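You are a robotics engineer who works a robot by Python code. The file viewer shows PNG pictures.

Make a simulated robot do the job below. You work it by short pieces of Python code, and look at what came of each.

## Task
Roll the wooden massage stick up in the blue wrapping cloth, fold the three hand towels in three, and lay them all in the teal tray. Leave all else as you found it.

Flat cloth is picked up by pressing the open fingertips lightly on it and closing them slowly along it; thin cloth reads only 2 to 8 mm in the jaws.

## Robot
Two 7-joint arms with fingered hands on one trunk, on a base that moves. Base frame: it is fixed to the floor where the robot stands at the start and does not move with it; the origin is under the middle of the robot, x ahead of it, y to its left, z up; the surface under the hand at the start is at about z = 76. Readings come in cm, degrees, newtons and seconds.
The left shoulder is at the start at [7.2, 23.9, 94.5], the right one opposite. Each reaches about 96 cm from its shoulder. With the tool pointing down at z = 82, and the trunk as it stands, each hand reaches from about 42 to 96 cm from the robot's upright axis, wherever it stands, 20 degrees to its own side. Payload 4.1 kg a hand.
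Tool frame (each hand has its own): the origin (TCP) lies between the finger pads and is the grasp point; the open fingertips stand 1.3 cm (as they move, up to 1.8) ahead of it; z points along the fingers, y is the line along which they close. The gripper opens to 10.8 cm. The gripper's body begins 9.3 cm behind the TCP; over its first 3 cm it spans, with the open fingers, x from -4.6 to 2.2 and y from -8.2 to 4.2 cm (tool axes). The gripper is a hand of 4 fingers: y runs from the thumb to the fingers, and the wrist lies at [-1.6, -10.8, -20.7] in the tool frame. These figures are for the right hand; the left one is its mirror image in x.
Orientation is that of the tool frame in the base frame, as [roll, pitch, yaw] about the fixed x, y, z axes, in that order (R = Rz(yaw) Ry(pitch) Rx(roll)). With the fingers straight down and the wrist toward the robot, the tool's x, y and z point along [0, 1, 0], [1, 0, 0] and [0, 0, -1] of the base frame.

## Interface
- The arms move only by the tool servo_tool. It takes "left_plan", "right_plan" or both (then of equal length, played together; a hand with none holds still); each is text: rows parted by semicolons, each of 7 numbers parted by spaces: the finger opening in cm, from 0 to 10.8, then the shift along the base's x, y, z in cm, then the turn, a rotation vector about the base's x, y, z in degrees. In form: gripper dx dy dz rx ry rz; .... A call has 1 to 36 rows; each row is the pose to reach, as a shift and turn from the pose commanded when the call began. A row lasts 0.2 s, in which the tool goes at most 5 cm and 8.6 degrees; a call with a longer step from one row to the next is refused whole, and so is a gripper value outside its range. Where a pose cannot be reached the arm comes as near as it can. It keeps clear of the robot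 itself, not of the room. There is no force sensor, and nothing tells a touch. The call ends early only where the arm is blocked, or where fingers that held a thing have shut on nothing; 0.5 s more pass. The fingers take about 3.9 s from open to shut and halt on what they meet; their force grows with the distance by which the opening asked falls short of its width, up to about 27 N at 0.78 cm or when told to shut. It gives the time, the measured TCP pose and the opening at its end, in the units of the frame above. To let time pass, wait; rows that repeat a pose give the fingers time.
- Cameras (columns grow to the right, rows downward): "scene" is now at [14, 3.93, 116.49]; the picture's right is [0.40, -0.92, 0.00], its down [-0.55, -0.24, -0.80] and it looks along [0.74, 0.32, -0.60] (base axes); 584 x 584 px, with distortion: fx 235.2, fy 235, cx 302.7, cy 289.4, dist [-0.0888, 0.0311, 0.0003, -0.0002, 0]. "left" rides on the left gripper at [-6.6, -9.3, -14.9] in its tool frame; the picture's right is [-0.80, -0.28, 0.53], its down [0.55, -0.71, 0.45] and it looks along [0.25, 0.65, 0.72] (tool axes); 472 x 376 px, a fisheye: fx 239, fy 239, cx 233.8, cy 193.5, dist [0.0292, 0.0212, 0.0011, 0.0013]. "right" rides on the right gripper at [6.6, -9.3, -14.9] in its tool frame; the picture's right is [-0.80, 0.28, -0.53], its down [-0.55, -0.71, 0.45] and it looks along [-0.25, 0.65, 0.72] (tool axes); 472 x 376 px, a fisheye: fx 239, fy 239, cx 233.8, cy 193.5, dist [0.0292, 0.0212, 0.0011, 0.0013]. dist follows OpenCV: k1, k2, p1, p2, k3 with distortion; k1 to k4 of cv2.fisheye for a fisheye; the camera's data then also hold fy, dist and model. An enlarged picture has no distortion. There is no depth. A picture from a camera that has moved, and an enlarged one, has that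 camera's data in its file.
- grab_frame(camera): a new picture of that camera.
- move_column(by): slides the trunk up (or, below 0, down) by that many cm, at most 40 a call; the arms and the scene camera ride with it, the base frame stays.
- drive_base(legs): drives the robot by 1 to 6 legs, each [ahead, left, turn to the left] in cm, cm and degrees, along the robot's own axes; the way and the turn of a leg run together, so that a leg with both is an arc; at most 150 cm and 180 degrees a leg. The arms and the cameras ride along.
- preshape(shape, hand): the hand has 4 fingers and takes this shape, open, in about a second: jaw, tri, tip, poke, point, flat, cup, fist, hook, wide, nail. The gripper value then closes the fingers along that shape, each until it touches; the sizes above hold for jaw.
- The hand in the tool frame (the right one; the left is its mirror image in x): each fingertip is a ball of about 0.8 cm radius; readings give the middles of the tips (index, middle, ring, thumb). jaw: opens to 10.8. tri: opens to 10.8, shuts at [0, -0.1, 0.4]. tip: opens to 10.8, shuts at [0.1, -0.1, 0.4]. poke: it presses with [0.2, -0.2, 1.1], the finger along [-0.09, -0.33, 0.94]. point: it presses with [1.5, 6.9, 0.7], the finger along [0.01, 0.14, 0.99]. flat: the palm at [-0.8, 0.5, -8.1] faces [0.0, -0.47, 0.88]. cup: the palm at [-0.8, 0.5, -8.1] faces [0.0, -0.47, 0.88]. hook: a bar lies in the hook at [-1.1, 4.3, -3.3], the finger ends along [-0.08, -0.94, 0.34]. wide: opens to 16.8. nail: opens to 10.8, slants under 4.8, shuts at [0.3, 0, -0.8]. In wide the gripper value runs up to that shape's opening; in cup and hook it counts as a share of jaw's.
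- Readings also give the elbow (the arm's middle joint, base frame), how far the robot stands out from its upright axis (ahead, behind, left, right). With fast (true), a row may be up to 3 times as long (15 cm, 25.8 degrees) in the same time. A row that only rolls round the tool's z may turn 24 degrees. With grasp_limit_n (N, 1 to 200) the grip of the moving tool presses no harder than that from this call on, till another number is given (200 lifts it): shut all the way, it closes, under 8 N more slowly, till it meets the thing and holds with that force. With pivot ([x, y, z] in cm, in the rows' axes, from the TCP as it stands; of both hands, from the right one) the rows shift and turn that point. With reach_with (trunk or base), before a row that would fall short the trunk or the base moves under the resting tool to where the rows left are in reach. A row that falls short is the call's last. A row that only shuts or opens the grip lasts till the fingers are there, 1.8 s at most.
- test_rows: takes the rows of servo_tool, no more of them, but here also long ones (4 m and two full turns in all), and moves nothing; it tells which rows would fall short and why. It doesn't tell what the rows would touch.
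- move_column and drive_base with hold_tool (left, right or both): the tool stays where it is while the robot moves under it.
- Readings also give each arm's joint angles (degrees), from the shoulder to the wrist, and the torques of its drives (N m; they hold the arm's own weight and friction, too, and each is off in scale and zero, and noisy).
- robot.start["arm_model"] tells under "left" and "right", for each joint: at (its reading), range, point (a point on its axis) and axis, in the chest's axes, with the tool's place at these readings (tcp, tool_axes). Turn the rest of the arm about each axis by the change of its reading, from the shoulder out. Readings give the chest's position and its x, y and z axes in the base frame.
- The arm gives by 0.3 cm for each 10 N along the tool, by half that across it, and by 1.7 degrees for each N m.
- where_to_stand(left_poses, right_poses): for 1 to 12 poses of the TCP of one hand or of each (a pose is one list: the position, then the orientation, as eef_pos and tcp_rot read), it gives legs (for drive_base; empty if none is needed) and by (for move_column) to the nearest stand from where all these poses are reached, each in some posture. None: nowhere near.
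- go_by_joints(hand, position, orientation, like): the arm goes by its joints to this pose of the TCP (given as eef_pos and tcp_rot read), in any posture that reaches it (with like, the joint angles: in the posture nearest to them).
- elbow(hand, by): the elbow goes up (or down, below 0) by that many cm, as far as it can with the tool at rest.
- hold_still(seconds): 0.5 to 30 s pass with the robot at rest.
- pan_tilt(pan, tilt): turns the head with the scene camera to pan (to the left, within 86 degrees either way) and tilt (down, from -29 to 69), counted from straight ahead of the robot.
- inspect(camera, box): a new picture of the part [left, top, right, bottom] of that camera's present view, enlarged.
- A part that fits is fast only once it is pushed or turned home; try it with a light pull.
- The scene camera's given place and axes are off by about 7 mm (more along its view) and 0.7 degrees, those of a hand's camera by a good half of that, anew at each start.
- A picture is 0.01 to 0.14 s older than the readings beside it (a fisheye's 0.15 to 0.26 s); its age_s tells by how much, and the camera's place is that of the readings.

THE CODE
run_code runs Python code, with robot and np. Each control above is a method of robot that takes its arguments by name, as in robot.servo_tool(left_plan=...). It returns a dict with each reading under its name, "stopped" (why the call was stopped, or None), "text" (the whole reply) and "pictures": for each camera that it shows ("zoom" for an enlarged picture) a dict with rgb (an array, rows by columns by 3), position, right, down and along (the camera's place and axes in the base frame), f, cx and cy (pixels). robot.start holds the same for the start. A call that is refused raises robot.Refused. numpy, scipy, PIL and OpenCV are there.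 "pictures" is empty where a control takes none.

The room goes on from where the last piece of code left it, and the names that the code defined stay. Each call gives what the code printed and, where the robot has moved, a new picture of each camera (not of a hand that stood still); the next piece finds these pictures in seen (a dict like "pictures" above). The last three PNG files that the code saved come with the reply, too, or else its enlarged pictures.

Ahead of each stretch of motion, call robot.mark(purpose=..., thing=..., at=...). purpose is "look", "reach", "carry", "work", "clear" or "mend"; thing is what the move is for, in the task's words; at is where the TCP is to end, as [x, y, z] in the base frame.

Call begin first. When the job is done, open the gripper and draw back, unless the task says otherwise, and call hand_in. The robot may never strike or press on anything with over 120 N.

Request:
begin()

```text
The code runs in /workdir/runs/start0.
time: 0.0
left_eef_pos: [47.26, 48.11, 88.65]
left_tcp_rot: [-179.9, 0.1, 90.0]
left_width: 10.76
left_shape: jaw
left_fingertips: [[-0.88, 6.24, 0.4], [1.1, 6.26, 0.39], [2.85, 6.22, 0.04], [0.76, -6.14, 0.27]]
left_joint angles: [4.6, 79.4, 28.9, 131.7, 79.8, -93.2, 37.0]
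left_joint torques: [8.63, 17.6, 6.61, -1.07, -1.38, 0.67, 0.03]
left_elbow: [11.3, 61.8, 89.2]
right_eef_pos: [56.17, 2.21, 94.75]
right_tcp_rot: [-179.9, 0.0, 90.0]
right_width: 10.79
right_shape: jaw
right_fingertips: [[0.93, 6.08, 0.42], [-1.0, 6.17, 0.37], [-2.78, 6.21, 0.02], [-0.71, -6.05, 0.21]]
right_joint angles: [105.8, 41.7, -64.3, 98.1, -103.5, 95.1, -102.3]
right_joint torques: [21.0, 5.9, 10.31, -3.19, -0.14, -0.11, 0.09]
right_elbow: [43.4, -32.5, 111.7]
trunk travel left (down, up): [-45.1, 48.9]
robot x, y, heading: [0.03, 0.08, 0.0]
stands out: [64.0, 29.0, 70.0, 39.0]
chest position: [0.31, 0.17, 94.44]
chest axes: [[1.0, 0.0, -0.0033], [0.0, 1.0, -0.0018], [0.0033, 0.0018, 1.0]]
head pan, tilt: [23.4, 36.5]
at 0 s; pictures: scene, right, left
```

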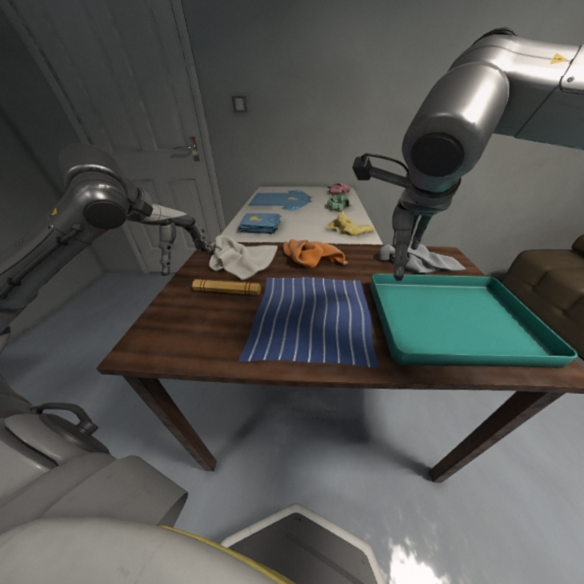

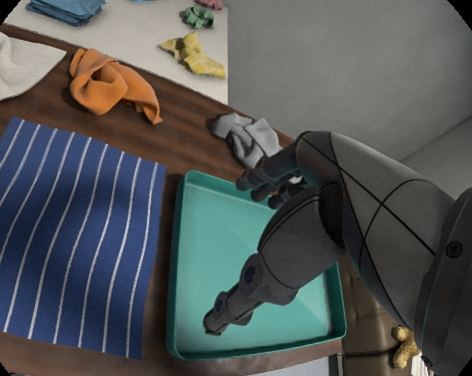

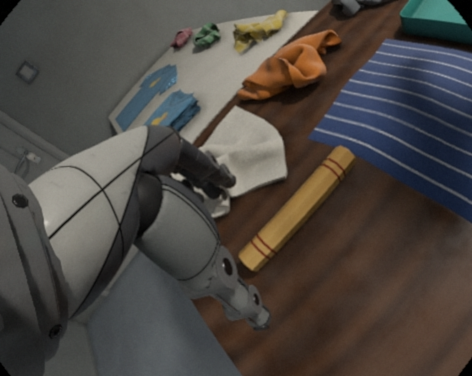

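```python
import pprint
s=robot.start
for k,v in s.items():
    if k not in('pictures','text'): print(k, v)
for c,p in s['pictures'].items():
    print(c,{k:v for k,v in p.items() if k!='rgb'}, p['rgb'].shape)
r=robot.inspect(camera='scene',box=[90,170,340,420])
print({k:v for k,v in r['pictures']['zoom'].items() if k!='rgb'}, r['pictures']['zoom']['rgb'].shape)
r=robot.inspect(camera='scene',box=[334,170,584,420])
```

```text
stopped None
time 0.0
left_eef_pos [47.26, 48.11, 88.65]
left_tcp_rot [-179.9, 0.1, 90.0]
left_width 10.76
left_shape jaw
left_fingertips [[-0.88, 6.24, 0.4], [1.1, 6.26, 0.39], [2.85, 6.22, 0.04], [0.76, -6.14, 0.27]]
left_joint angles [4.6, 79.4, 28.9, 131.7, 79.8, -93.2, 37.0]
left_joint torques [8.63, 17.6, 6.61, -1.07, -1.38, 0.67, 0.03]
left_elbow [11.3, 61.8, 89.2]
right_eef_pos [56.17, 2.21, 94.75]
right_tcp_rot [-179.9, 0.0, 90.0]
right_width 10.79
right_shape jaw
right_fingertips [[0.93, 6.08, 0.42], [-1.0, 6.17, 0.37], [-2.78, 6.21, 0.02], [-0.71, -6.05, 0.21]]
right_joint angles [105.8, 41.7, -64.3, 98.1, -103.5, 95.1, -102.3]
right_joint torques [21.0, 5.9, 10.31, -3.19, -0.14, -0.11, 0.09]
right_elbow [43.4, -32.5, 111.7]
trunk travel left (down, up) [-45.1, 48.9]
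robot x, y, heading [0.03, 0.08, 0.0]
stands out [64.0, 29.0, 70.0, 39.0]
chest position [0.31, 0.17, 94.44]
chest axes [[1.0, 0.0, -0.0033], [0.0, 1.0, -0.0018], [0.0033, 0.0018, 1.0]]
head pan, tilt [23.4, 36.5]
arm_model {'left': {'at': [4.6, 79.39, 28.86, 131.65, 79.83, -93.19, 37.02], 'range': [[-66.0, 170.0], [-23.0, 147.0], [-147.0, 147.0], [2.0, 144.0], [-164.0, 164.0], [-115.0, 115.0], [-172.0, 172.0]], 'point': [[6.69, 16.39, 0.08], [6.86, 23.75, 0.1], [7.3, 35.04, -1.97], [10.95, 61.59, -5.1], [19.14, 57.68, 1.17], [35.73, 49.35, 15.36], [39.07, 49.36, 10.99]], 'axis': [[0.001, -0.9548, -0.2973], [0.9965, -0.0238, 0.0799], [-0.038, -0.9828, 0.1807], [0.5459, -0.1718, -0.82], [-0.6001, 0.6028, -0.5259], [-0.4791, -0.7973, -0.3672], [-0.6062, -0.002, 0.7953]], 'slides': [False, False, False, False, False, False, False], 'tcp': [46.67, 47.78, -5.28], 'tool_axes': [[0.0003, 1.0, 0.0027], [1.0, -0.0003, 0.0055], [0.0055, 0.0027, -1.0]]}, 'right': {'at': [105.77, 41.7, -64.33, 98.12, -103.48, 95.06, -102.32], 'range': [[-66.0, 170.0], [-23.0, 147.0], [-147.0, 147.0], [2.0, 144.0], [-164.0, 164.0], [-115.0, 115.0], [-172.0, 172.0]], 'point': [[6.69, -16.74, 0.02], [8.77, -23.29, 2.66], [18.81, -27.01, 6.81], [43.01, -32.74, 17.29], [47.07, -23.06, 20.67], [44.6, 0.17, 21.34], [47.93, 0.19, 16.97]], 'axis': [[-0.001, -0.9559, 0.2938], [0.2748, -0.2827, -0.919], [0.8744, -0.324, 0.3611], [-0.4209, -0.1363, 0.8968], [0.1155, 0.9726, 0.202], [-0.7769, 0.2152, -0.5918], [0.6064, 0.0024, -0.7952]], 'slides': [False, False, False, False, False, False, False], 'tcp': [55.54, 1.86, 0.72], 'tool_axes': [[0.0001, 1.0, 0.003], [1.0, -0.0001, 0.0057], [0.0057, 0.003, -1.0]]}}
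scene {'position': array([ 14.  ,   3.93, 116.49]), 'right': array([ 3.965e-01, -9.180e-01,  4.000e-04]), 'down': array([-0.5484, -0.2372, -0.8019]), 'along': array([ 0.7363,  0.3178, -0.5974]), 'f': 235.2, 'cx': 302.7, 'cy': 289.4, 'fy': 235.0, 'dist': array([-0.0888,  0.0311,  0.0003, -0.0002,  0.    ]), 'model': 'radial', 'age_s': 0.031} (584, 584, 3)
right {'position': array([ 46.86,   8.78, 109.58]), 'right': array([ 0.2836, -0.7966,  0.5338]), 'down': array([-0.7059, -0.5503, -0.446 ]), 'along': array([ 0.649 , -0.2503, -0.7184]), 'f': 239.0, 'cx': 233.8, 'cy': 193.5, 'fy': 239.0, 'dist': array([0.0292, 0.0212, 0.0011, 0.0013]), 'model': 'fisheye', 'age_s': 0.221} (376, 472, 3)
left {'position': array([ 37.97,  41.63, 103.62]), 'right': array([-0.2836, -0.799 , -0.5302]), 'down': array([-0.706 ,  0.5482, -0.4484]), 'along': array([ 0.6489,  0.2472, -0.7196]), 'f': 239.0, 'cx': 233.8, 'cy': 193.5, 'fy': 239.0, 'dist': array([0.0292, 0.0212, 0.0011, 0.0013]), 'model': 'fisheye', 'age_s': 0.186} (376, 472, 3)
{'position': array([ 14.  ,   3.93, 116.49]), 'right': array([ 3.965e-01, -9.180e-01,  4.000e-04]), 'down': array([-0.5484, -0.2372, -0.8019]), 'along': array([ 0.7363,  0.3178, -0.5974]), 'f': 515.1, 'cx': 498.1, 'cy': 279.0, 'age_s': 0.031} (584, 584, 3)
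at 0 s; pictures: 002_zoom.png, 003_zoom.png
```

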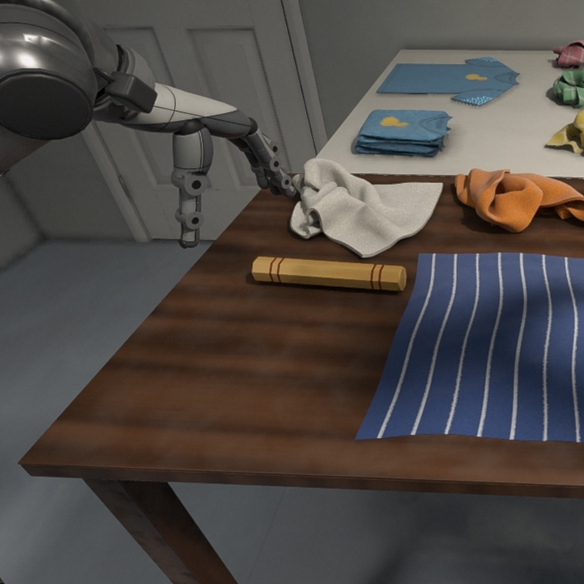

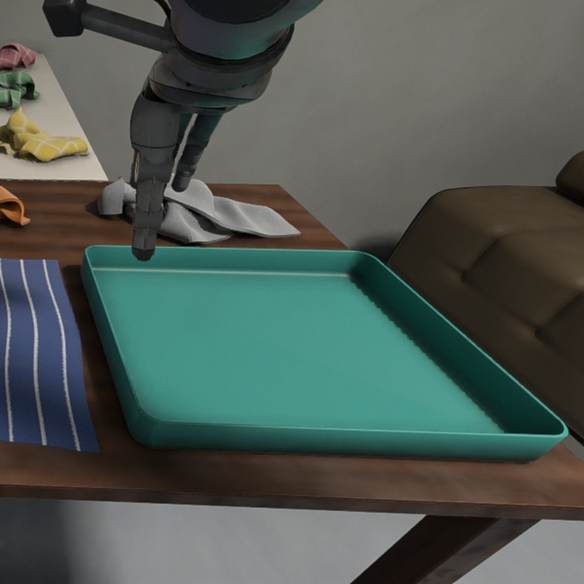

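```python
import cv2, numpy as np
from PIL import Image, ImageDraw
from scipy.spatial.transform import Rotation as Rot
np.set_printoptions(precision=2,suppress=True,linewidth=160)
def proj(p,P):
    P=np.asarray(P,float); sh=P.shape[:-1]; P=P.reshape(-1,3)
    d=P-p['position']; x=d@p['right']; y=d@p['down']; z=d@p['along']
    fx=p['f']; fy=p.get('fy',fx); m=p.get('model')
    if m=='fisheye':
        r=np.hypot(x,y); th=np.arctan2(r,z); k=p['dist']
        td=th*(1+k[0]*th**2+k[1]*th**4+k[2]*th**6+k[3]*th**8)
        u=td*x/np.maximum(r,1e-9); v=td*y/np.maximum(r,1e-9)
        bad=th>1.5
    else:
        zz=np.maximum(z,1e-6); u=x/zz; v=y/zz; bad=z<=0
        if m=='radial':
            k1,k2,p1,p2,k3=p['dist']; r2=u*u+v*v; s=1+k1*r2+k2*r2**2+k3*r2**3
            u,v=u*s+2*p1*u*v+p2*(r2+2*u*u), v*s+p1*(r2+2*v*v)+2*p2*u*v
    o=np.stack([fx*u+p['cx'],fy*v+p['cy']],-1); o[bad]=-1e4
    return o.reshape(sh+(2,))
def ray(p,uv):
    uv=np.asarray(uv,float).reshape(-1,2); fx=p['f']; fy=p.get('fy',fx); m=p.get('model')
    K=np.array([[fx,0,p['cx']],[0,fy,p['cy']],[0,0,1]])
    if m=='fisheye':
        u=(uv[:,0]-p['cx'])/fx; v=(uv[:,1]-p['cy'])/fy; td=np.hypot(u,v); th=td.copy(); k=p['dist']
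        for i in range(30): th=td/(1+k[0]*th**2+k[1]*th**4+k[2]*th**6+k[3]*th**8)
        s=np.sin(th)/np.maximum(td,1e-9); c=np.stack([u*s,v*s,np.cos(th)],-1)
    else:
        if m=='radial':
            n=cv2.undistortPointsIter(uv.reshape(-1,1,2),K,np.array(p['dist'],float),None,None,(cv2.TERM_CRITERIA_COUNT,50,0)).reshape(-1,2)
        else: n=np.stack([(uv[:,0]-p['cx'])/fx,(uv[:,1]-p['cy'])/fy],-1)
        c=np.concatenate([n,np.ones((len(n),1))],1)
    d=c[:,:1]*p['right']+c[:,1:2]*p['down']+c[:,2:]*p['along']
    return d/np.linalg.norm(d,axis=1,keepdims=True)
def hit(p,uv,z=76):
    d=ray(p,uv); t=(z-p['position'][2])/d[:,2]
    o=p['position']+d*t[:,None]
    return o[0] if np.ndim(uv)==1 else o
def tri(obs):
    A=np.zeros((3,3)); b=np.zeros(3); L=[]
    for p,uv in obs:
        d=ray(p,uv)[0]; M=np.eye(3)-np.outer(d,d); A+=M; b+=M@p['position']; L.append((M,p['position']))
    X=np.linalg.solve(A,b)
    return X,[round(float(np.linalg.norm(M@(X-o))),2) for M,o in L]
S0=robot.start['pictures']
for uv in [(98,368),(583,392),(240,361),(377,367),(266,278),(361,280),(200,243),(457,246),(192,286),(261,289)]:
    print(uv,hit(S0['scene'],uv))
zs={}
for c in ['left','right']:
    Image.fromarray(S0[c]['rgb']).resize((472*2,376*2),Image.LANCZOS).save(f'{c}2.png')
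r=robot.inspect(camera='scene',box=[230,260,390,380]); z1=r['pictures']['zoom']
Image.fromarray(z1['rgb']).save('z1.png')
```

```text
(98, 368) [22.1  53.54 76.  ]
(583, 392) [ 55.16 -35.99  76.  ]
(240, 361) [36.02 27.53 76.  ]
(377, 367) [45.74  1.26 76.  ]
(266, 278) [64.82 38.22 76.  ]
(361, 280) [75.43 10.99 76.  ]
(200, 243) [76.23 75.83 76.  ]
(457, 246) [115.57 -20.02  76.  ]
(192, 286) [52.32 56.57 76.  ]
(261, 289) [59.29 36.63 76.  ]
at 0 s; pictures: left2.png, right2.png, z1.png
```

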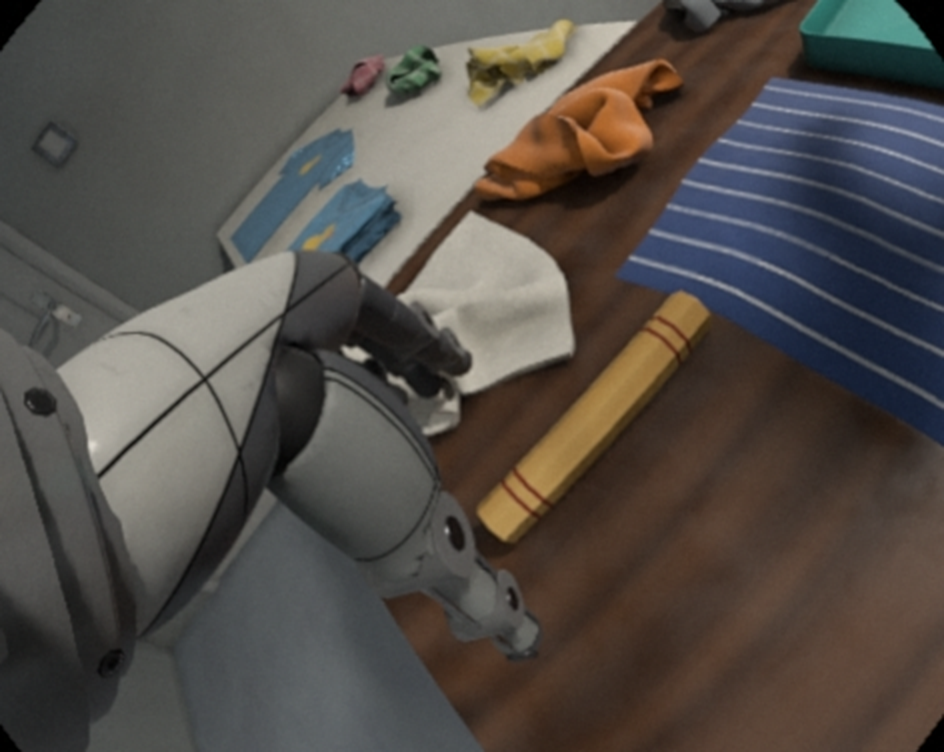

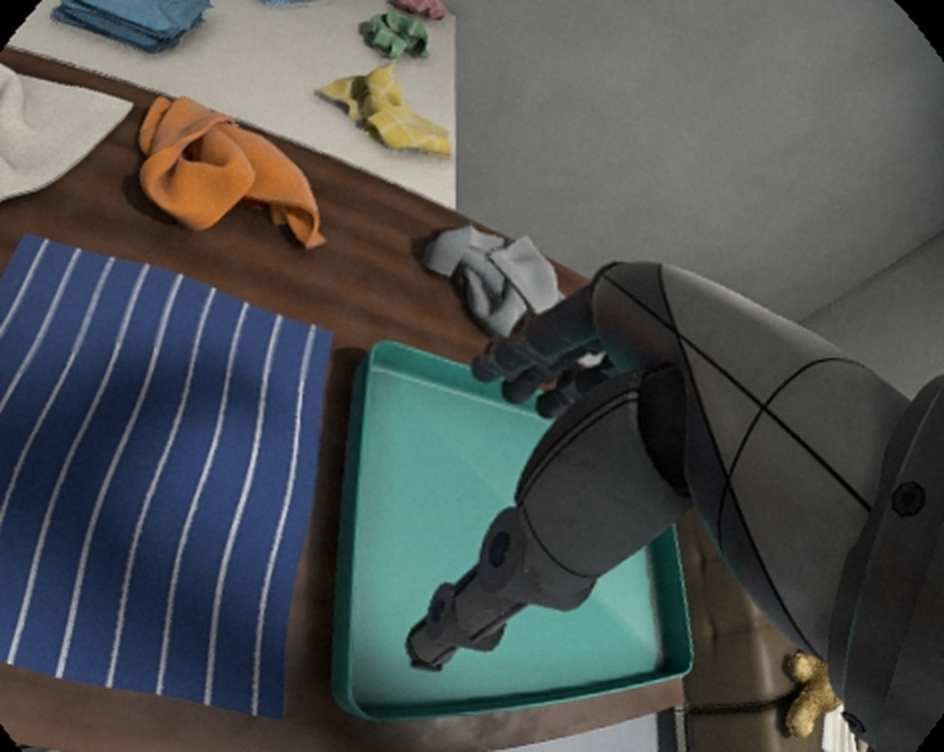

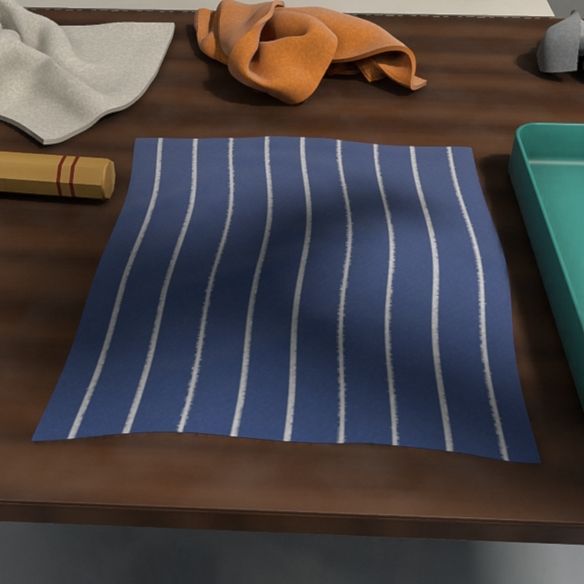

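```python
print(tri([(z1,(135,138)),(S0['left'],(618/2,273/2)),(S0['right'],(25/2,235/2))]))
print(tri([(z1,(471,148)),(S0['left'],(772/2,79/2)),(S0['right'],(332/2,332/2))]))
print(tri([(z1,(540,462)),(S0['right'],(282/2,716/2))]))
TH=20.3
def Rz(a):
    a=np.radians(a); return np.array([[np.cos(a),-np.sin(a),0],[np.sin(a),np.cos(a),0],[0,0,1]])
def T2B(P): return np.asarray(P,float)@Rz(TH).T
def B2T(P): return np.asarray(P,float)@Rz(TH)
def top(p,u0,u1,v0,v1,z=76,s=8,grid=10,fn=None):
    # up = +u , left = +v
    us=np.arange(u1,u0,-1/s); vs=np.arange(v1,v0,-1/s)
    U,V=np.meshgrid(us,vs,indexing='ij')
    uv=proj(p,T2B(np.stack([U,V,np.full_like(U,z)],-1))).astype(np.float32)
    im=cv2.remap(np.ascontiguousarray(p['rgb']),uv[...,0],uv[...,1],cv2.INTER_CUBIC)
    im=Image.fromarray(im)
    if grid:
        ov=Image.new('RGBA',im.size,(0,0,0,0)); d=ImageDraw.Draw(ov)
        for u in np.arange(np.ceil(u0/grid)*grid,u1,grid):
            y=(u1-u)*s; d.line([(0,y),(im.size[0],y)],fill=(255,255,0,70)); d.text((2,y+1),f'{u:.0f}',fill=(255,255,0,255))
        for v in np.arange(np.ceil(v0/grid)*grid,v1,grid):
            x=(v1-v)*s; d.line([(x,0),(x,im.size[1])],fill=(255,255,0,70)); d.text((x+2,2),f'{v:.0f}',fill=(255,255,0,255))
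        im=Image.alpha_composite(im.convert('RGBA'),ov).convert('RGB')
    if fn: im.save(fn)
    return im
top(S0['scene'],30,115,-75,60,fn='t1.png')
top(S0['left'],30,115,-75,60,fn='t2.png')
top(S0['right'],30,115,-75,60,fn='t3.png')
```

```text
(array([62.79, 36.44, 77.34]), [0.43, 0.17, 0.35])
(array([72.9 , 10.84, 76.88]), [0.42, 0.29, 0.22])
(array([44.84,  0.92, 77.34]), [0.16, 0.16])
at 0 s; pictures: t1.png, t2.png, t3.png
```

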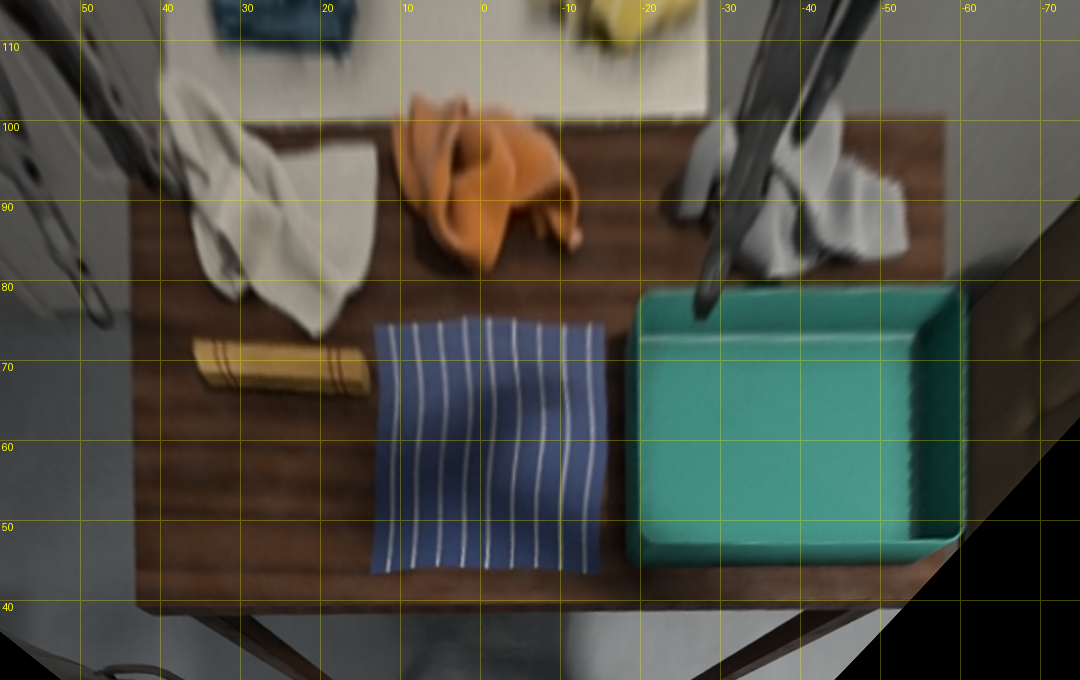

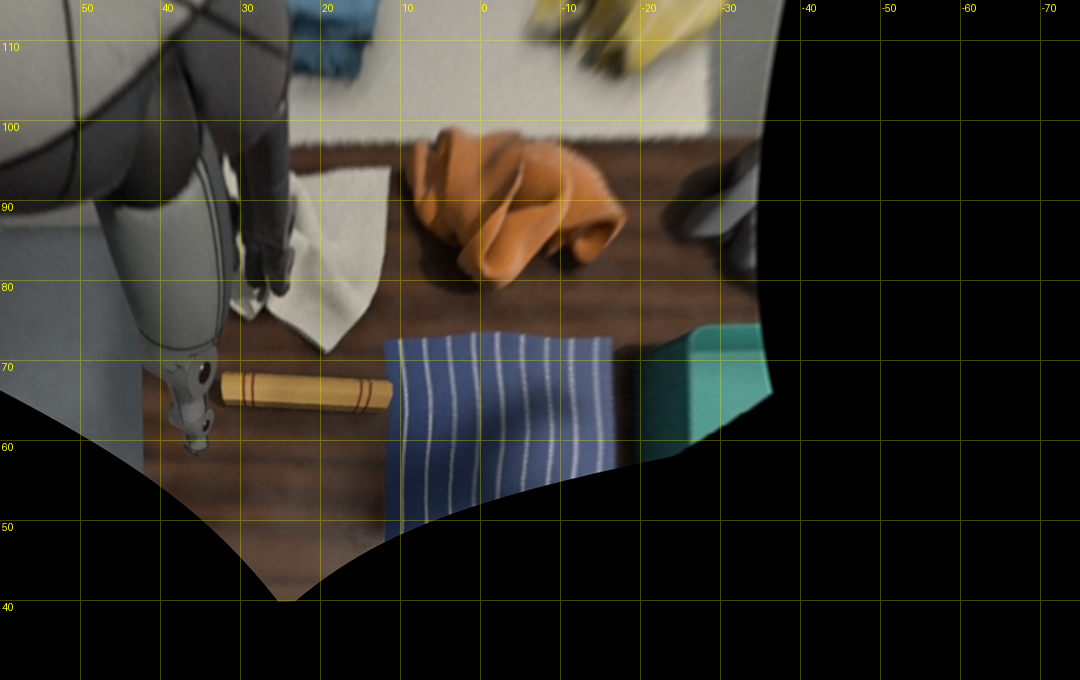

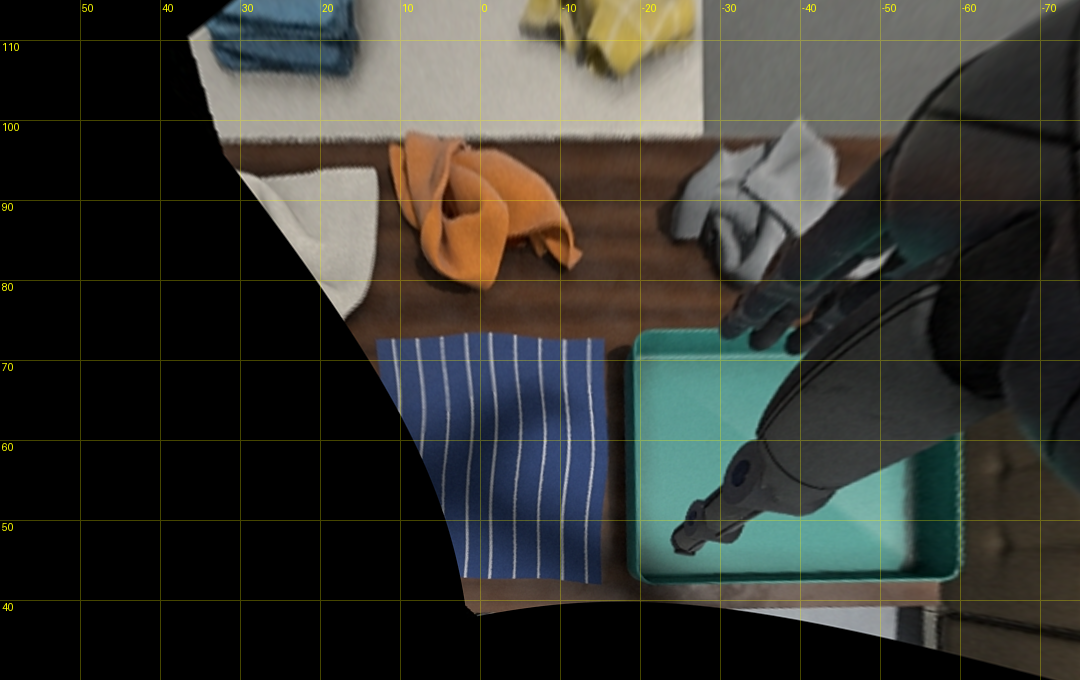

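```python
def zoom(cam,box,fn=None):
    p=robot.inspect(camera=cam,box=[int(round(b)) for b in box])['pictures']['zoom']
    if fn: Image.fromarray(p['rgb']).save(fn)
    return p
zc=zoom('scene',[195,210,292,307],'a.png')
zo=zoom('scene',[268,205,365,302],'b.png')
zg=zoom('scene',[372,210,469,307],'c.png')
```

```text
at 0 s; pictures: a.png, b.png, c.png
```

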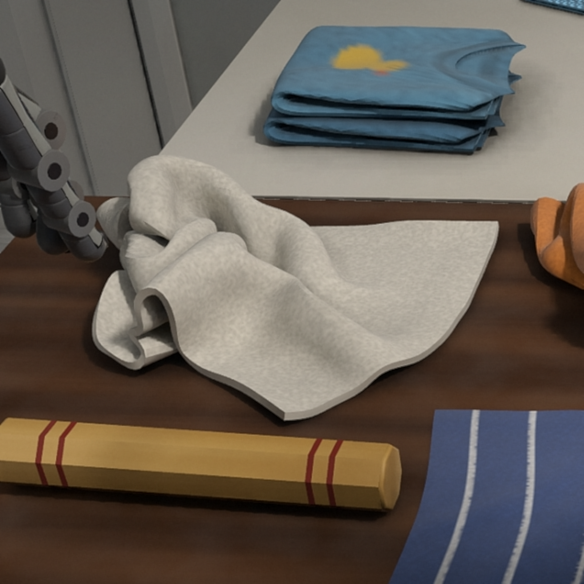

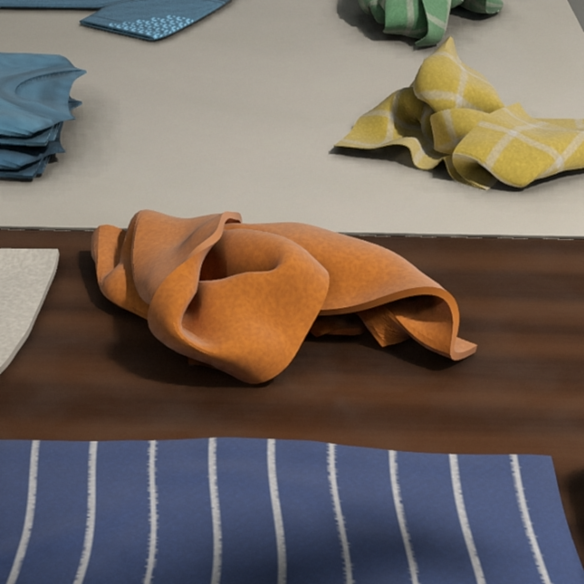

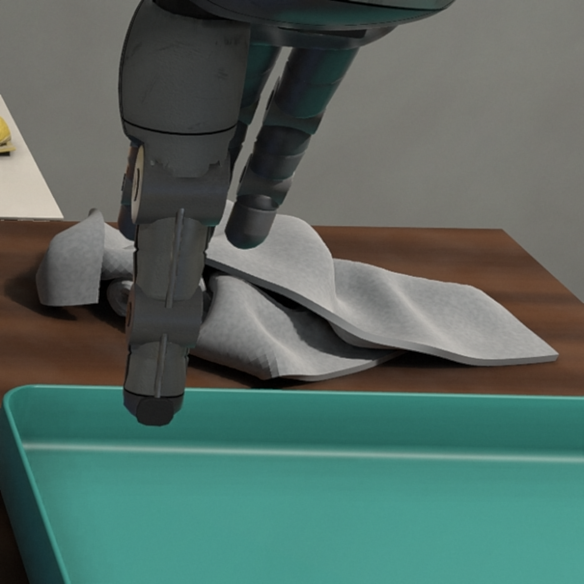

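```python
zo_r=zoom('right',[55,25,175,145],'a.png')
zo_l=zoom('left',[230,5,350,125],'b.png')
zg_r=zoom('right',[200,90,310,200],'c.png')
```

```text
at 0 s; pictures: a.png, b.png, c.png
```

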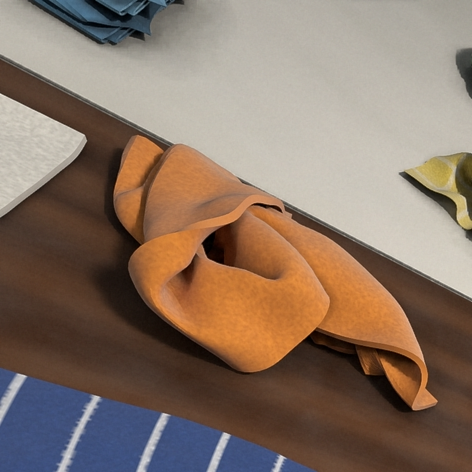

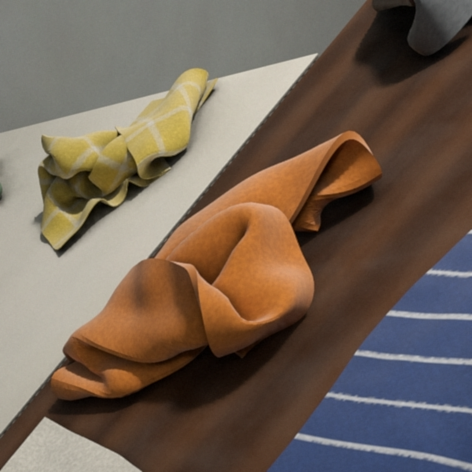

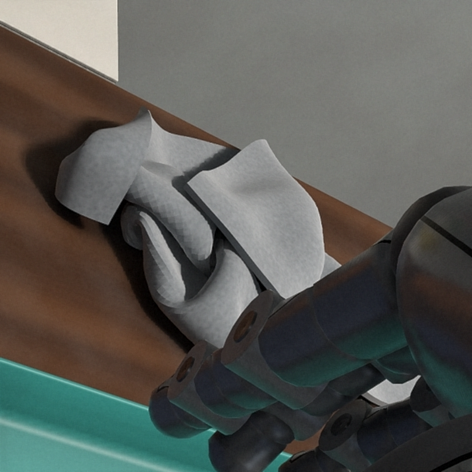

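```python
from scipy.optimize import least_squares
AM=robot.start['arm_model']
def fk(hand,q,full=False):
    m=AM[hand]; R=np.eye(3); t=np.zeros(3); pts=[]
    for i in range(7):
        p=np.array(m['point'][i]); a=np.array(m['axis'][i]); a=a/np.linalg.norm(a)
        pts.append(R@p+t)
        Ri=Rot.from_rotvec(a*np.radians(q[i]-m['at'][i])).as_matrix()
        t=t+R@(p-Ri@p); R=R@Ri
    P=R@np.array(m['tcp'])+t; Rt=R@np.array(m['tool_axes']).T
    return (P,Rt,pts) if full else (P,Rt)
def ik(hand,P,R,q0,w=0.002):
    rg=np.array(AM[hand]['range']); q0=np.clip(q0,rg[:,0]+3.1,rg[:,1]-3.1)
    def f(q):
        p,r=fk(hand,q); return np.r_[p-P,Rot.from_matrix(r@R.T).as_rotvec()*30,(q-q0)*w]
    s=least_squares(f,q0,bounds=(rg[:,0]+3,rg[:,1]-3),max_nfev=60)
    return s.x,float(np.linalg.norm(s.fun[:6]))
zt=zoom('scene',[360,240,584,400],'a.png')
zs_=zoom('scene',[180,250,277,320],'b.png')
zsl=zoom('left',[225,135,375,285],'c.png')
```

```text
at 0 s; pictures: a.png, b.png, c.png
```

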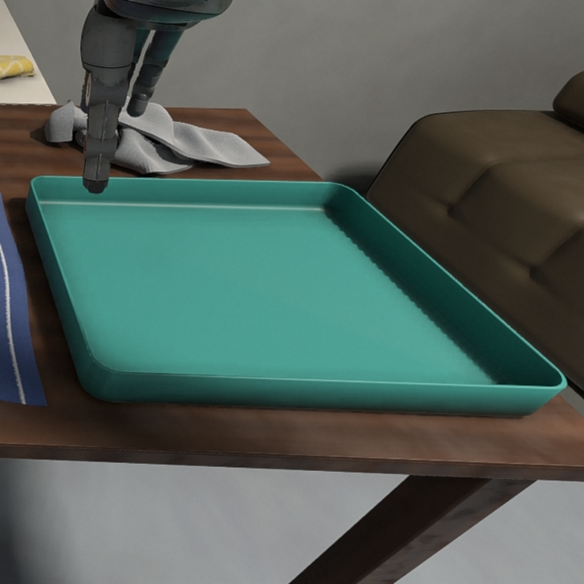

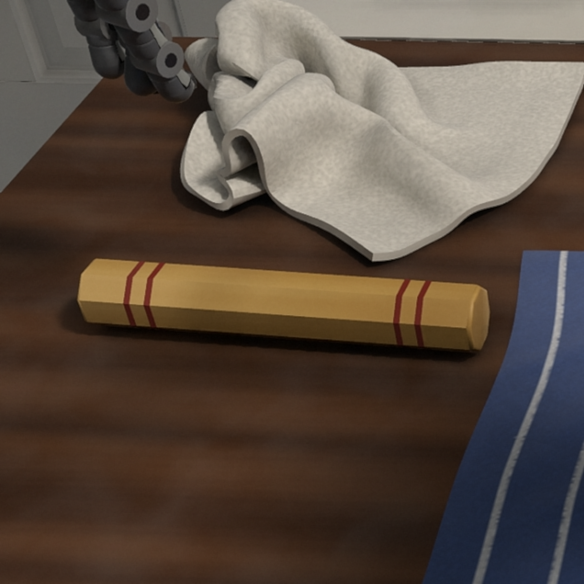

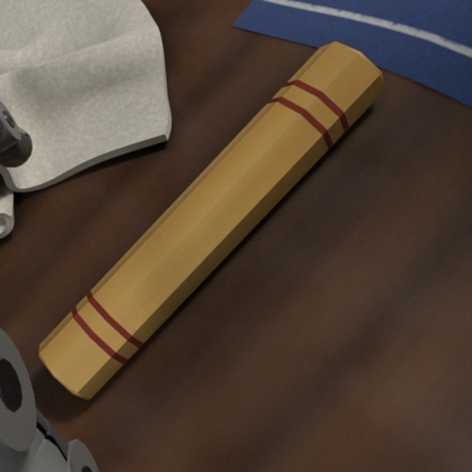

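```python
R0=np.array([[0,1,0],[1,0,0],[0,0,-1.]]).T
def Ry(a): return Rot.from_euler('y',a,degrees=True).as_matrix()
def Rx(a): return Rot.from_euler('x',a,degrees=True).as_matrix()
def ori(pitch=0,yaw=0,lean=0):
    # in table axes: pitch>0 tips point forward, yaw>0 to the left, lean>0 tips point to the hand's left
    return Rz(yaw)@Rx(lean)@Ry(-pitch)@R0
qL=np.array(AM['left']['at']); 
qLn=np.array([30,50,0,100,60,-60,20.]); 
def best_ik(hand,P,R,n=6,seed=0):
    rg=np.array(AM[hand]['range']); rs=np.random.RandomState(seed); out=[]
    for i in range(n):
        q0=np.array(AM[hand]['at']) if i==0 else rg.mean(1)+rs.uniform(-.3,.3,7)*(rg[:,1]-rg[:,0])
        q,e=ik(hand,P,R,q0)
        out.append((round(e,2),q))
    return out
for H in [94.4,114,124]:
  for u0 in [4,10]:
    print('H',H,'u0',u0)
    for nm,P,R in [('near',(44,11,78),ori(0,-15)),('near flat',(42,8,78),ori(28,-10)),('near p45',(47,12,80),ori(45,-15)),('far',(93,13,78),ori(10,0)),('back30',(62,12,80),ori(-30,-15))]:
        Pc=np.array(P)-[u0,0,H]
        q,e=ik('left',Pc,R,qL); p,r,pts=fk('left',q,True)
        print('  ',nm,round(e,2),q.round(0),'elbow',(pts[3]+[u0,0,H]).round(0))
```

```text
H 94.4 u0 4
   near 10.31 [  57.   41.  -42.  141.   60. -112.   75.] elbow [44. 41. 83.]
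   near flat 7.63 [  0. -20. -57. 141. -57. -95.   8.] elbow [13.  8. 59.]
   near p45 8.65 [  9.  39. -57. 141. -52. -62.  70.] elbow [18. 46. 64.]
   far 0.0 [ 68.  21. -35.  61.  25. -71.  38.] elbow [49. 27. 85.]
   back30 0.0 [  67.   41.  -42.  109.   78. -112.   58.] elbow [47. 40. 89.]
H 94.4 u0 10
   near 15.03 [  66.   41.  -48.  141.   72. -112.   85.] elbow [53. 40. 88.]
   near flat 9.25 [-25. -20. -75. 141. -73. -79.  10.] elbow [ 5.  7. 62.]
   near p45 10.71 [-20.  21. -50. 141. -69. -40.  59.] elbow [ 5. 35. 60.]
   far 0.0 [ 61.  24. -34.  80.  23. -81.  44.] elbow [53. 31. 81.]
   back30 0.0 [  66.   45.  -41.  122.   84. -112.   68.] elbow [51. 42. 89.]
H 114 u0 4
   near 0.01 [  -5.   -2.  -33.  141.  -14. -101.    8.] elbow [10. 21. 76.]
   near flat 0.0 [-18.  18. -54. 136. -45. -60.  43.] elbow [-0. 33. 78.]
   near p45 0.0 [-33.  -3. -28. 138.  -2. -28. -13.] elbow [-7. 19. 80.]
   far 0.0 [ 58.  12. -37.  45.  15. -49.  41.] elbow [46. 24. 96.]
   back30 0.0 [  44.   27.  -39.  104.   48. -108.   44.] elbow [40. 36. 92.]
H 114 u0 10
   near 2.56 [-22. -20. -35. 141. -28. -93. -12.] elbow [ 7.  9. 80.]
   near flat 0.0 [-28.  21. -58. 138. -55. -55.  47.] elbow [-1. 34. 81.]
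   near p45 0.0 [-43.   2. -34. 141.  -8. -20.  -8.] elbow [-8. 21. 84.]
   far 0.0 [ 47.  16. -35.  68.  10. -61.  44.] elbow [48. 28. 91.]
   back30 0.0 [  39.   30.  -41.  117.   49. -111.   51.] elbow [44. 38. 90.]
H 124 u0 4
   near 0.0 [ -2.  25. -49. 131.  -9. -80.  40.] elbow [11. 38. 88.]
   near flat 0.0 [-41. -11. -33. 124. -22. -27.  -2.] elbow [-10.  13.  93.]
   near p45 0.0 [-34.  -4. -23. 125.  18. -15. -30.] elbow [-8. 19. 91.]
   far 0.06 [ 66.   8. -92.  18.  52. -22.  59.] elbow [ 47.  19. 108.]
   back30 0.0 [ 37.  24. -43.  95.  39. -98.  38.] elbow [37. 34. 97.]
H 124 u0 10
   near 0.0 [-11.  25. -53. 135. -17. -80.  39.] elbow [11. 38. 89.]
   near flat 0.0 [-53. -12. -35. 128. -12. -21. -17.] elbow [-9. 10. 98.]
   near p45 0.0 [-43.   0. -27. 129.  22. -10. -36.] elbow [-7. 20. 94.]
   far 0.0 [ 45.  11. -35.  52.   3. -46.  45.] elbow [47. 25. 99.]
   back30 0.0 [  33.   28.  -47.  108.   40. -100.   46.] elbow [40. 38. 97.]
at 0 s; pictures: none, as the robot has not moved
```

```python
ST={}
def upd(r):
    global ST
    ST={**ST,**{k:v for k,v in r.items() if k not in('pictures','text')}}
    return r
def rep(r=None,hands=('left','right')):
    if r is not None: upd(r)
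    print('t',ST['time'],'stopped',ST['stopped'],'| base',ST['robot x, y, heading'],'chest',ST['chest position'])
    for h in hands:
        print(h,'T',B2T(ST[h+'_eef_pos']),'rot',ST[h+'_tcp_rot'],'w',ST[h+'_width'],ST[h+'_shape'],'q',ST[h+'_joint angles'],'elb',B2T(ST[h+'_elbow']).round(0))
        print('    tips',ST[h+'_fingertips'],'tq',ST[h+'_joint torques'])
upd(robot.start)
robot.mark(purpose='reach',thing='wooden massage stick',at=[47.3,48.1,88.7])
r=robot.move_column(by=30,hold_tool='both'); rep(r)
r=robot.drive_base(legs=[[7,1.2,20.3]],hold_tool='both'); rep(r)
r=robot.pan_tilt(pan=0,tilt=55); rep(r)
```

```text
t 4.9 stopped None | base [0.03, 0.08, 0.0] chest [0.41, 0.22, 124.28]
left T [61.01 28.77 88.58] rot [-179.9, 0.1, 90.0] w 10.76 jaw q [-12.0, 53.2, 4.2, 127.3, 40.4, -70.1, 25.1] elb [ 22.  50. 102.]
    tips [[-0.88, 6.24, 0.4], [1.1, 6.26, 0.39], [2.85, 6.22, 0.04], [0.76, -6.14, 0.27]] tq [6.21, 14.08, 6.58, 6.03, -1.38, 0.76, 0.04]
right T [ 53.45 -17.43  94.66] rot [-179.9, 0.1, 90.0] w 10.79 jaw q [83.2, 33.0, -80.9, 105.9, -131.5, 82.8, -85.4] elb [ 33. -46. 125.]
    tips [[0.93, 6.08, 0.42], [-1.0, 6.17, 0.37], [-2.78, 6.21, 0.02], [-0.71, -6.05, 0.21]] tq [21.94, 5.53, 10.82, 1.43, -0.06, 0.11, 0.13]
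t 8.5 stopped None | base [6.4, 2.45, 20.2] chest [6.9, 2.67, 124.28]
left T [60.94 28.78 88.66] rot [-179.9, -0.1, 90.2] w 10.76 jaw q [10.3, 45.7, -20.5, 128.8, 34.9, -77.6, 24.9] elb [23. 50. 98.]
    tips [[-0.88, 6.24, 0.4], [1.1, 6.26, 0.39], [2.85, 6.22, 0.04], [0.76, -6.14, 0.27]] tq [11.51, 9.86, 5.98, 6.18, -1.3, 0.81, 0.01]
right T [ 53.36 -17.37  94.82] rot [-179.8, 0.1, 90.0] w 10.79 jaw q [76.9, 57.2, -82.8, 134.7, -132.6, 94.9, -64.1] elb [ 47. -47. 126.]
    tips [[0.93, 6.08, 0.42], [-1.0, 6.17, 0.37], [-2.78, 6.21, 0.02], [-0.71, -6.05, 0.21]] tq [18.37, 5.36, 7.97, 1.2, -0.05, 0.45, -0.07]
t 9.8 stopped None | base [6.4, 2.44, 20.2] chest [6.93, 2.64, 124.28]
left T [60.96 28.75 88.66] rot [-179.9, -0.1, 90.2] w 10.76 jaw q [10.3, 45.7, -20.4, 128.8, 34.9, -77.6, 24.9] elb [23. 50. 98.]
    tips [[-0.88, 6.24, 0.4], [1.1, 6.26, 0.39], [2.85, 6.22, 0.04], [0.76, -6.14, 0.27]] tq [11.87, 10.12, 6.16, 6.24, -1.32, 0.74, 0.05]
right T [ 53.38 -17.4   94.8 ] rot [-179.7, 0.1, 90.0] w 10.79 jaw q [76.9, 57.2, -82.8, 134.7, -132.6, 94.9, -64.2] elb [ 47. -47. 126.]
    tips [[0.93, 6.08, 0.42], [-1.0, 6.17, 0.37], [-2.78, 6.21, 0.02], [-0.71, -6.05, 0.21]] tq [17.69, 5.35, 8.7, 1.35, 0.01, 0.38, 0.1]
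at 10 s; pictures: scene
```

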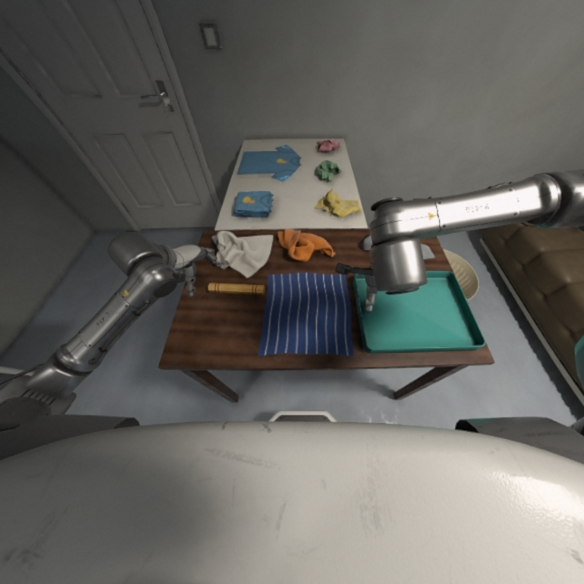

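```python
S1=seen['scene']; print({k:v for k,v in S1.items() if k!='rgb'}, B2T(S1['position']))
z2=zoom('scene',[250,260,362,372],'a.png')
z3=zoom('scene',[195,215,292,312],'b.png')
z4=zoom('scene',[345,235,500,390],'c.png')
```

```text
{'position': array([ 18.87,   7.06, 143.56]), 'right': array([ 0.35, -0.94,  0.  ]), 'down': array([-0.77, -0.29, -0.57]), 'along': array([ 0.54,  0.2 , -0.82]), 'f': 235.2, 'cx': 302.7, 'cy': 289.4, 'fy': 235.0, 'dist': array([-0.09,  0.03,  0.  , -0.  ,  0.  ]), 'model': 'radial', 'age_s': 0.053} [ 20.15   0.07 143.56]
at 10 s; pictures: a.png, b.png, c.png
```

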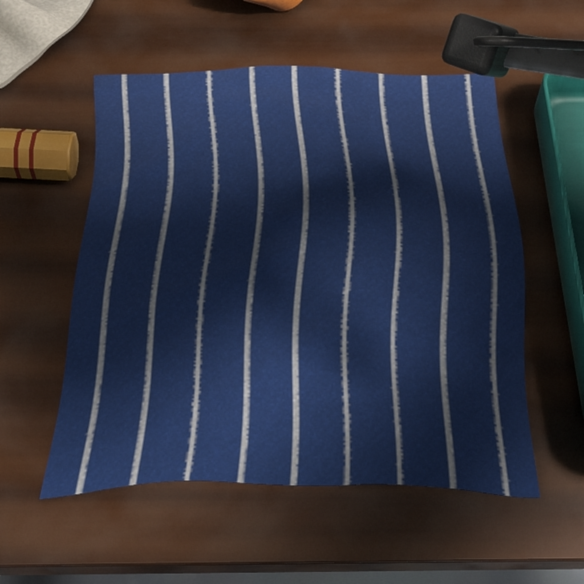

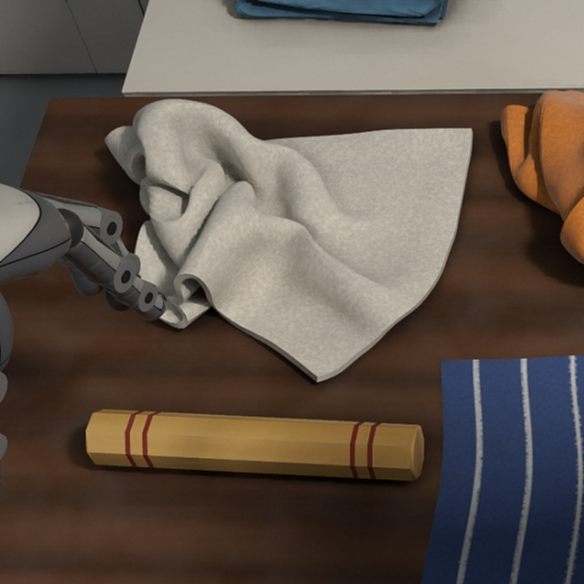

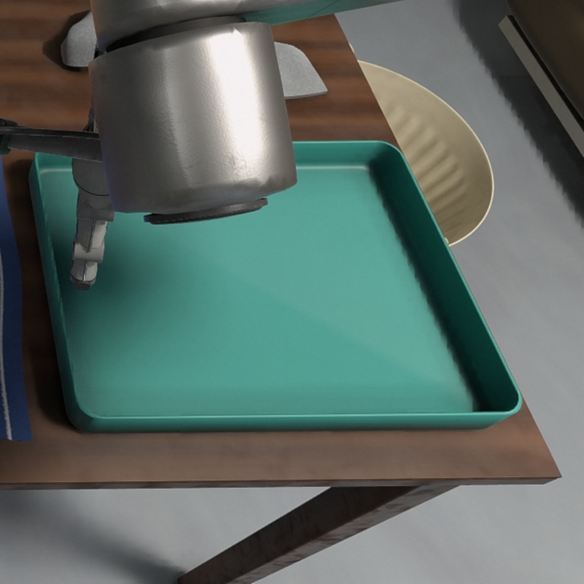

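```python
zr1=zoom('right',[0,95,180,275],'a.png')
zr2=zoom('right',[0,230,180,376],'b.png')
zl1=zoom('left',[290,15,450,175],'c.png')
print(zr1['rgb'].shape,zr2['rgb'].shape,zl1['rgb'].shape)
```

```text
(472, 472, 3) (472, 472, 3) (472, 472, 3)
at 10 s; pictures: a.png, b.png, c.png
```

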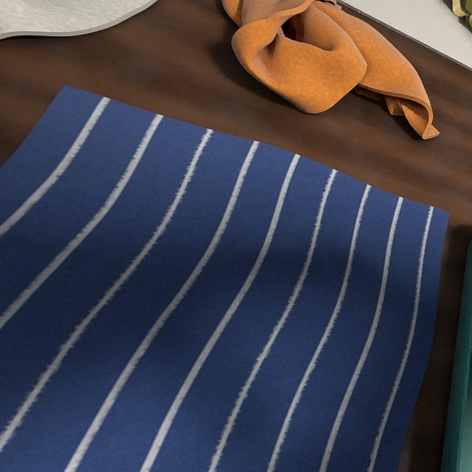

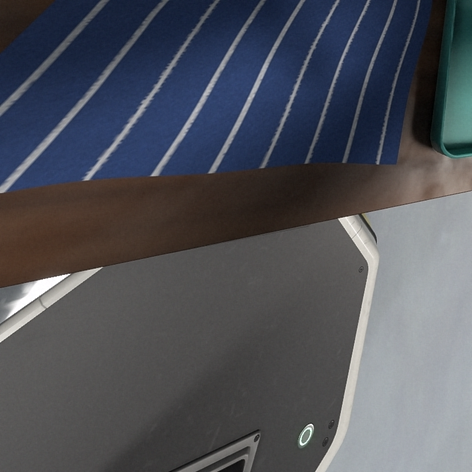

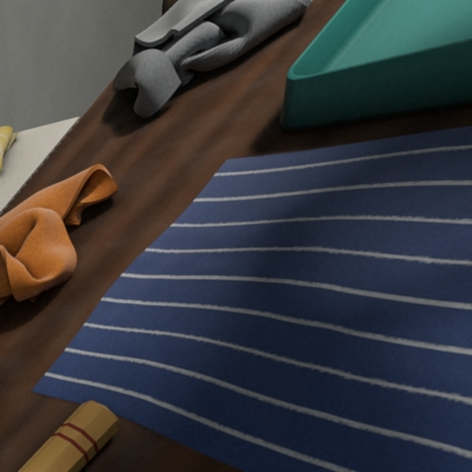

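```python
CAL={'scene':np.zeros(6),'left':np.zeros(6),'right':np.zeros(6)}
def cal(p,cam,c=None):
    c=CAL[cam] if c is None else c
    A=np.stack([p['right'],p['down'],p['along']],1)
    U_,_,Vt=np.linalg.svd(A); A=U_@Vt
    A2=A@Rot.from_rotvec(np.radians(c[3:])).as_matrix()
    q=dict(p); q['position']=p['position']+A@c[:3]; q['right'],q['down'],q['along']=A2[:,0],A2[:,1],A2[:,2]
    return q
OBS={}
def add(n,p,cam,uv): OBS.setdefault(n,[]).append((p,cam,np.array(uv,float)))
for p,c,uv in [(z1,'scene',(135,138)),(z2,'scene',(93,74)),(z3,'scene',(441,360)),(zr1,'right',(66,85)),(zl1,'left',(32,390)),(zsl,'left',(232,26))]: add('FL',p,c,uv)
for p,c,uv in [(z1,'scene',(471,148)),(zr1,'right',(449,211)),(zl1,'left',(227,159)),(zo,'scene',(551,456))]: add('FR',p,c,uv)
for p,c,uv in [(z1,'scene',(32,441)),(z2,'scene',(39,499))]: add('NL',p,c,uv)
for p,c,uv in [(z1,'scene',(540,462)),(z2,'scene',(539,497)),(zr2,'right',(396,164))]: add('NR',p,c,uv)
for p,c,L in [(z1,'scene',[(160,138),(195,139),(231,139),(267,136),(302,137),(338,140),(375,144),(412,146),(449,147)]),(z2,'scene',[(124,74),(165,73),(208,71),(251,67),(294,66),(337,69),(380,73),(424,75),(467,75)]),(zr1,'right',[(106,98),(160,115),(210,130),(257,142),(297,155),(334,170),(369,185),(401,197),(432,207)]),(zl1,'left',[(46,374),(65,349),(84,324),(102,298),(121,275),(145,250),(171,225),(194,200),(214,174)])]:
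    for i,uv in enumerate(L): add(f'f{i}',p,c,uv)
for p,c,L in [(z1,'scene',[(71,438),(126,433),(180,432),(234,436),(288,441),(341,443),(395,445),(450,451),(505,460)]),(z2,'scene',[(79,493),(133,485),(186,480),(241,483),(294,485),(347,485),(400,485),(453,488),(506,496)]),(zr2,'right',[None,(2,190),(86,180),(155,175),(213,172),(263,167),(307,163),(344,162),(377,164)])]:
    for i,uv in enumerate(L):
        if uv: add(f'n{i}',p,c,uv)
for p,c,uv in [(zc,'scene',(285,413)),(z3,'scene',(317,376)),(zsl,'left',(168,135))]: add('cr1',p,c,uv)
for p,c,uv in [(zc,'scene',(498,222)),(z3,'scene',(472,129)),(zo_r,'right',(87,137))]: add('cr2',p,c,uv)
for p,c,uv in [(zo,'scene',(476,346)),(zo_r,'right',(437,402)),(zr1,'right',(440,132))]: add('or1',p,c,uv)
for p,c,uv in [(zg,'scene',(558,354)),(z4,'scene',(327,91))]: add('gr1',p,c,uv)
for p,c,uv in [(zg,'scene',(336,-1))][:0]: pass
KNOWN=[]
def ba(verbose=True,zfix=None):
    names=list(OBS); X0=np.array([tri([(cal(p,c),uv) for p,c,uv in OBS[n]])[0] for n in names])
    sig={'scene':np.array([.4,.4,.7,.4,.4,.4]),'left':np.array([.25,.25,.35,.25,.25,.25]),'right':np.array([.25,.25,.35,.25,.25,.25])}
    cams=list(CAL)
    def f(x):
        cs={c:x[6*i:6*i+6] for i,c in enumerate(cams)}; X=x[18:].reshape(-1,3); res=[cs[c]/sig[c] for c in cams]; cache={}
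        def cc(p,c):
            if id(p) not in cache: cache[id(p)]=cal(p,c,cs[c])
            return cache[id(p)]
        for n,P in zip(names,X):
            for p,c,uv in OBS[n]: res.append((proj(cc(p,c),P)-uv)/(1.0+p['f']*0.0008))
        for p,c,uv,P,s_ in KNOWN: res.append((proj(cc(p,c),P)-uv)/s_)
        if zfix:
            for n,(z,s_) in zfix.items(): res.append([(X[names.index(n),2]-z)/s_])
        return np.concatenate(res)
    s=least_squares(f,np.r_[np.concatenate([CAL[c] for c in cams]),X0.ravel()],loss='soft_l1',max_nfev=30)
    for i,c in enumerate(cams): CAL[c]=s.x[6*i:6*i+6]
    X=s.x[18:].reshape(-1,3); cov=np.linalg.inv(s.jac.T@s.jac); sd=np.sqrt(np.diag(cov))
    if verbose:
        print(CAL,'rms',np.sqrt(np.mean(s.fun**2)))
        for i,(n,P) in enumerate(zip(names,X)): print(n,B2T(P),sd[18+3*i:21+3*i])
    return dict(zip(names,X))
PX=ba()
```

```text
{'scene': array([ 0.62,  0.34, -0.26, -0.43, -0.26, -0.15]), 'left': array([-0.19,  0.05,  0.1 , -0.02, -0.07,  0.23]), 'right': array([ 0.  , -0.06,  0.1 , -0.03,  0.11, -0.1 ])} rms 0.30673345423584375
FL [72.33 12.59 76.25] [0.25 0.24 0.24]
FR [ 72.6  -15.64  76.15] [0.32 0.25 0.28]
NL [42.02 12.95 76.21] [0.3  0.33 0.51]
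NR [ 42.14 -15.19  76.48] [0.26 0.27 0.38]
f0 [72.32 10.49 76.29] [0.26 0.25 0.25]
f1 [72.49  7.54 76.24] [0.26 0.24 0.25]
f2 [72.7   4.52 76.21] [0.26 0.24 0.25]
f3 [73.05  1.46 76.29] [0.27 0.24 0.25]
f4 [73.22 -1.5  76.18] [0.27 0.24 0.26]
f5 [72.95 -4.56 76.19] [0.28 0.24 0.26]
f6 [72.58 -7.66 76.17] [0.28 0.24 0.27]
f7 [ 72.45 -10.72  76.15] [0.29 0.24 0.28]
f8 [ 72.54 -13.8   76.14] [0.3  0.25 0.29]
n0 [42.35 10.78 76.21] [0.31 0.32 0.51]
n1 [42.93  7.79 76.1 ] [0.24 0.25 0.32]
n2 [43.1   4.71 76.24] [0.24 0.25 0.33]
n3 [43.01  1.62 76.21] [0.24 0.24 0.34]
n4 [42.87 -1.43 76.19] [0.24 0.24 0.34]
n5 [42.89 -4.42 76.22] [0.25 0.24 0.35]
n6 [42.9  -7.43 76.27] [0.25 0.25 0.36]
n7 [ 42.69 -10.42  76.28] [0.25 0.25 0.37]
n8 [ 42.28 -13.38  76.29] [0.26 0.26 0.37]
cr1 [70.18 19.78 77.17] [0.3  0.26 0.31]
cr2 [92.14 12.12 77.08] [0.44 0.37 0.34]
or1 [ 82.93 -12.87  76.36] [0.68 0.28 0.51]
gr1 [ 80.67 -51.76  76.8 ] [0.71 0.46 0.5 ]
at 10 s; pictures: none, as the robot has not moved
```

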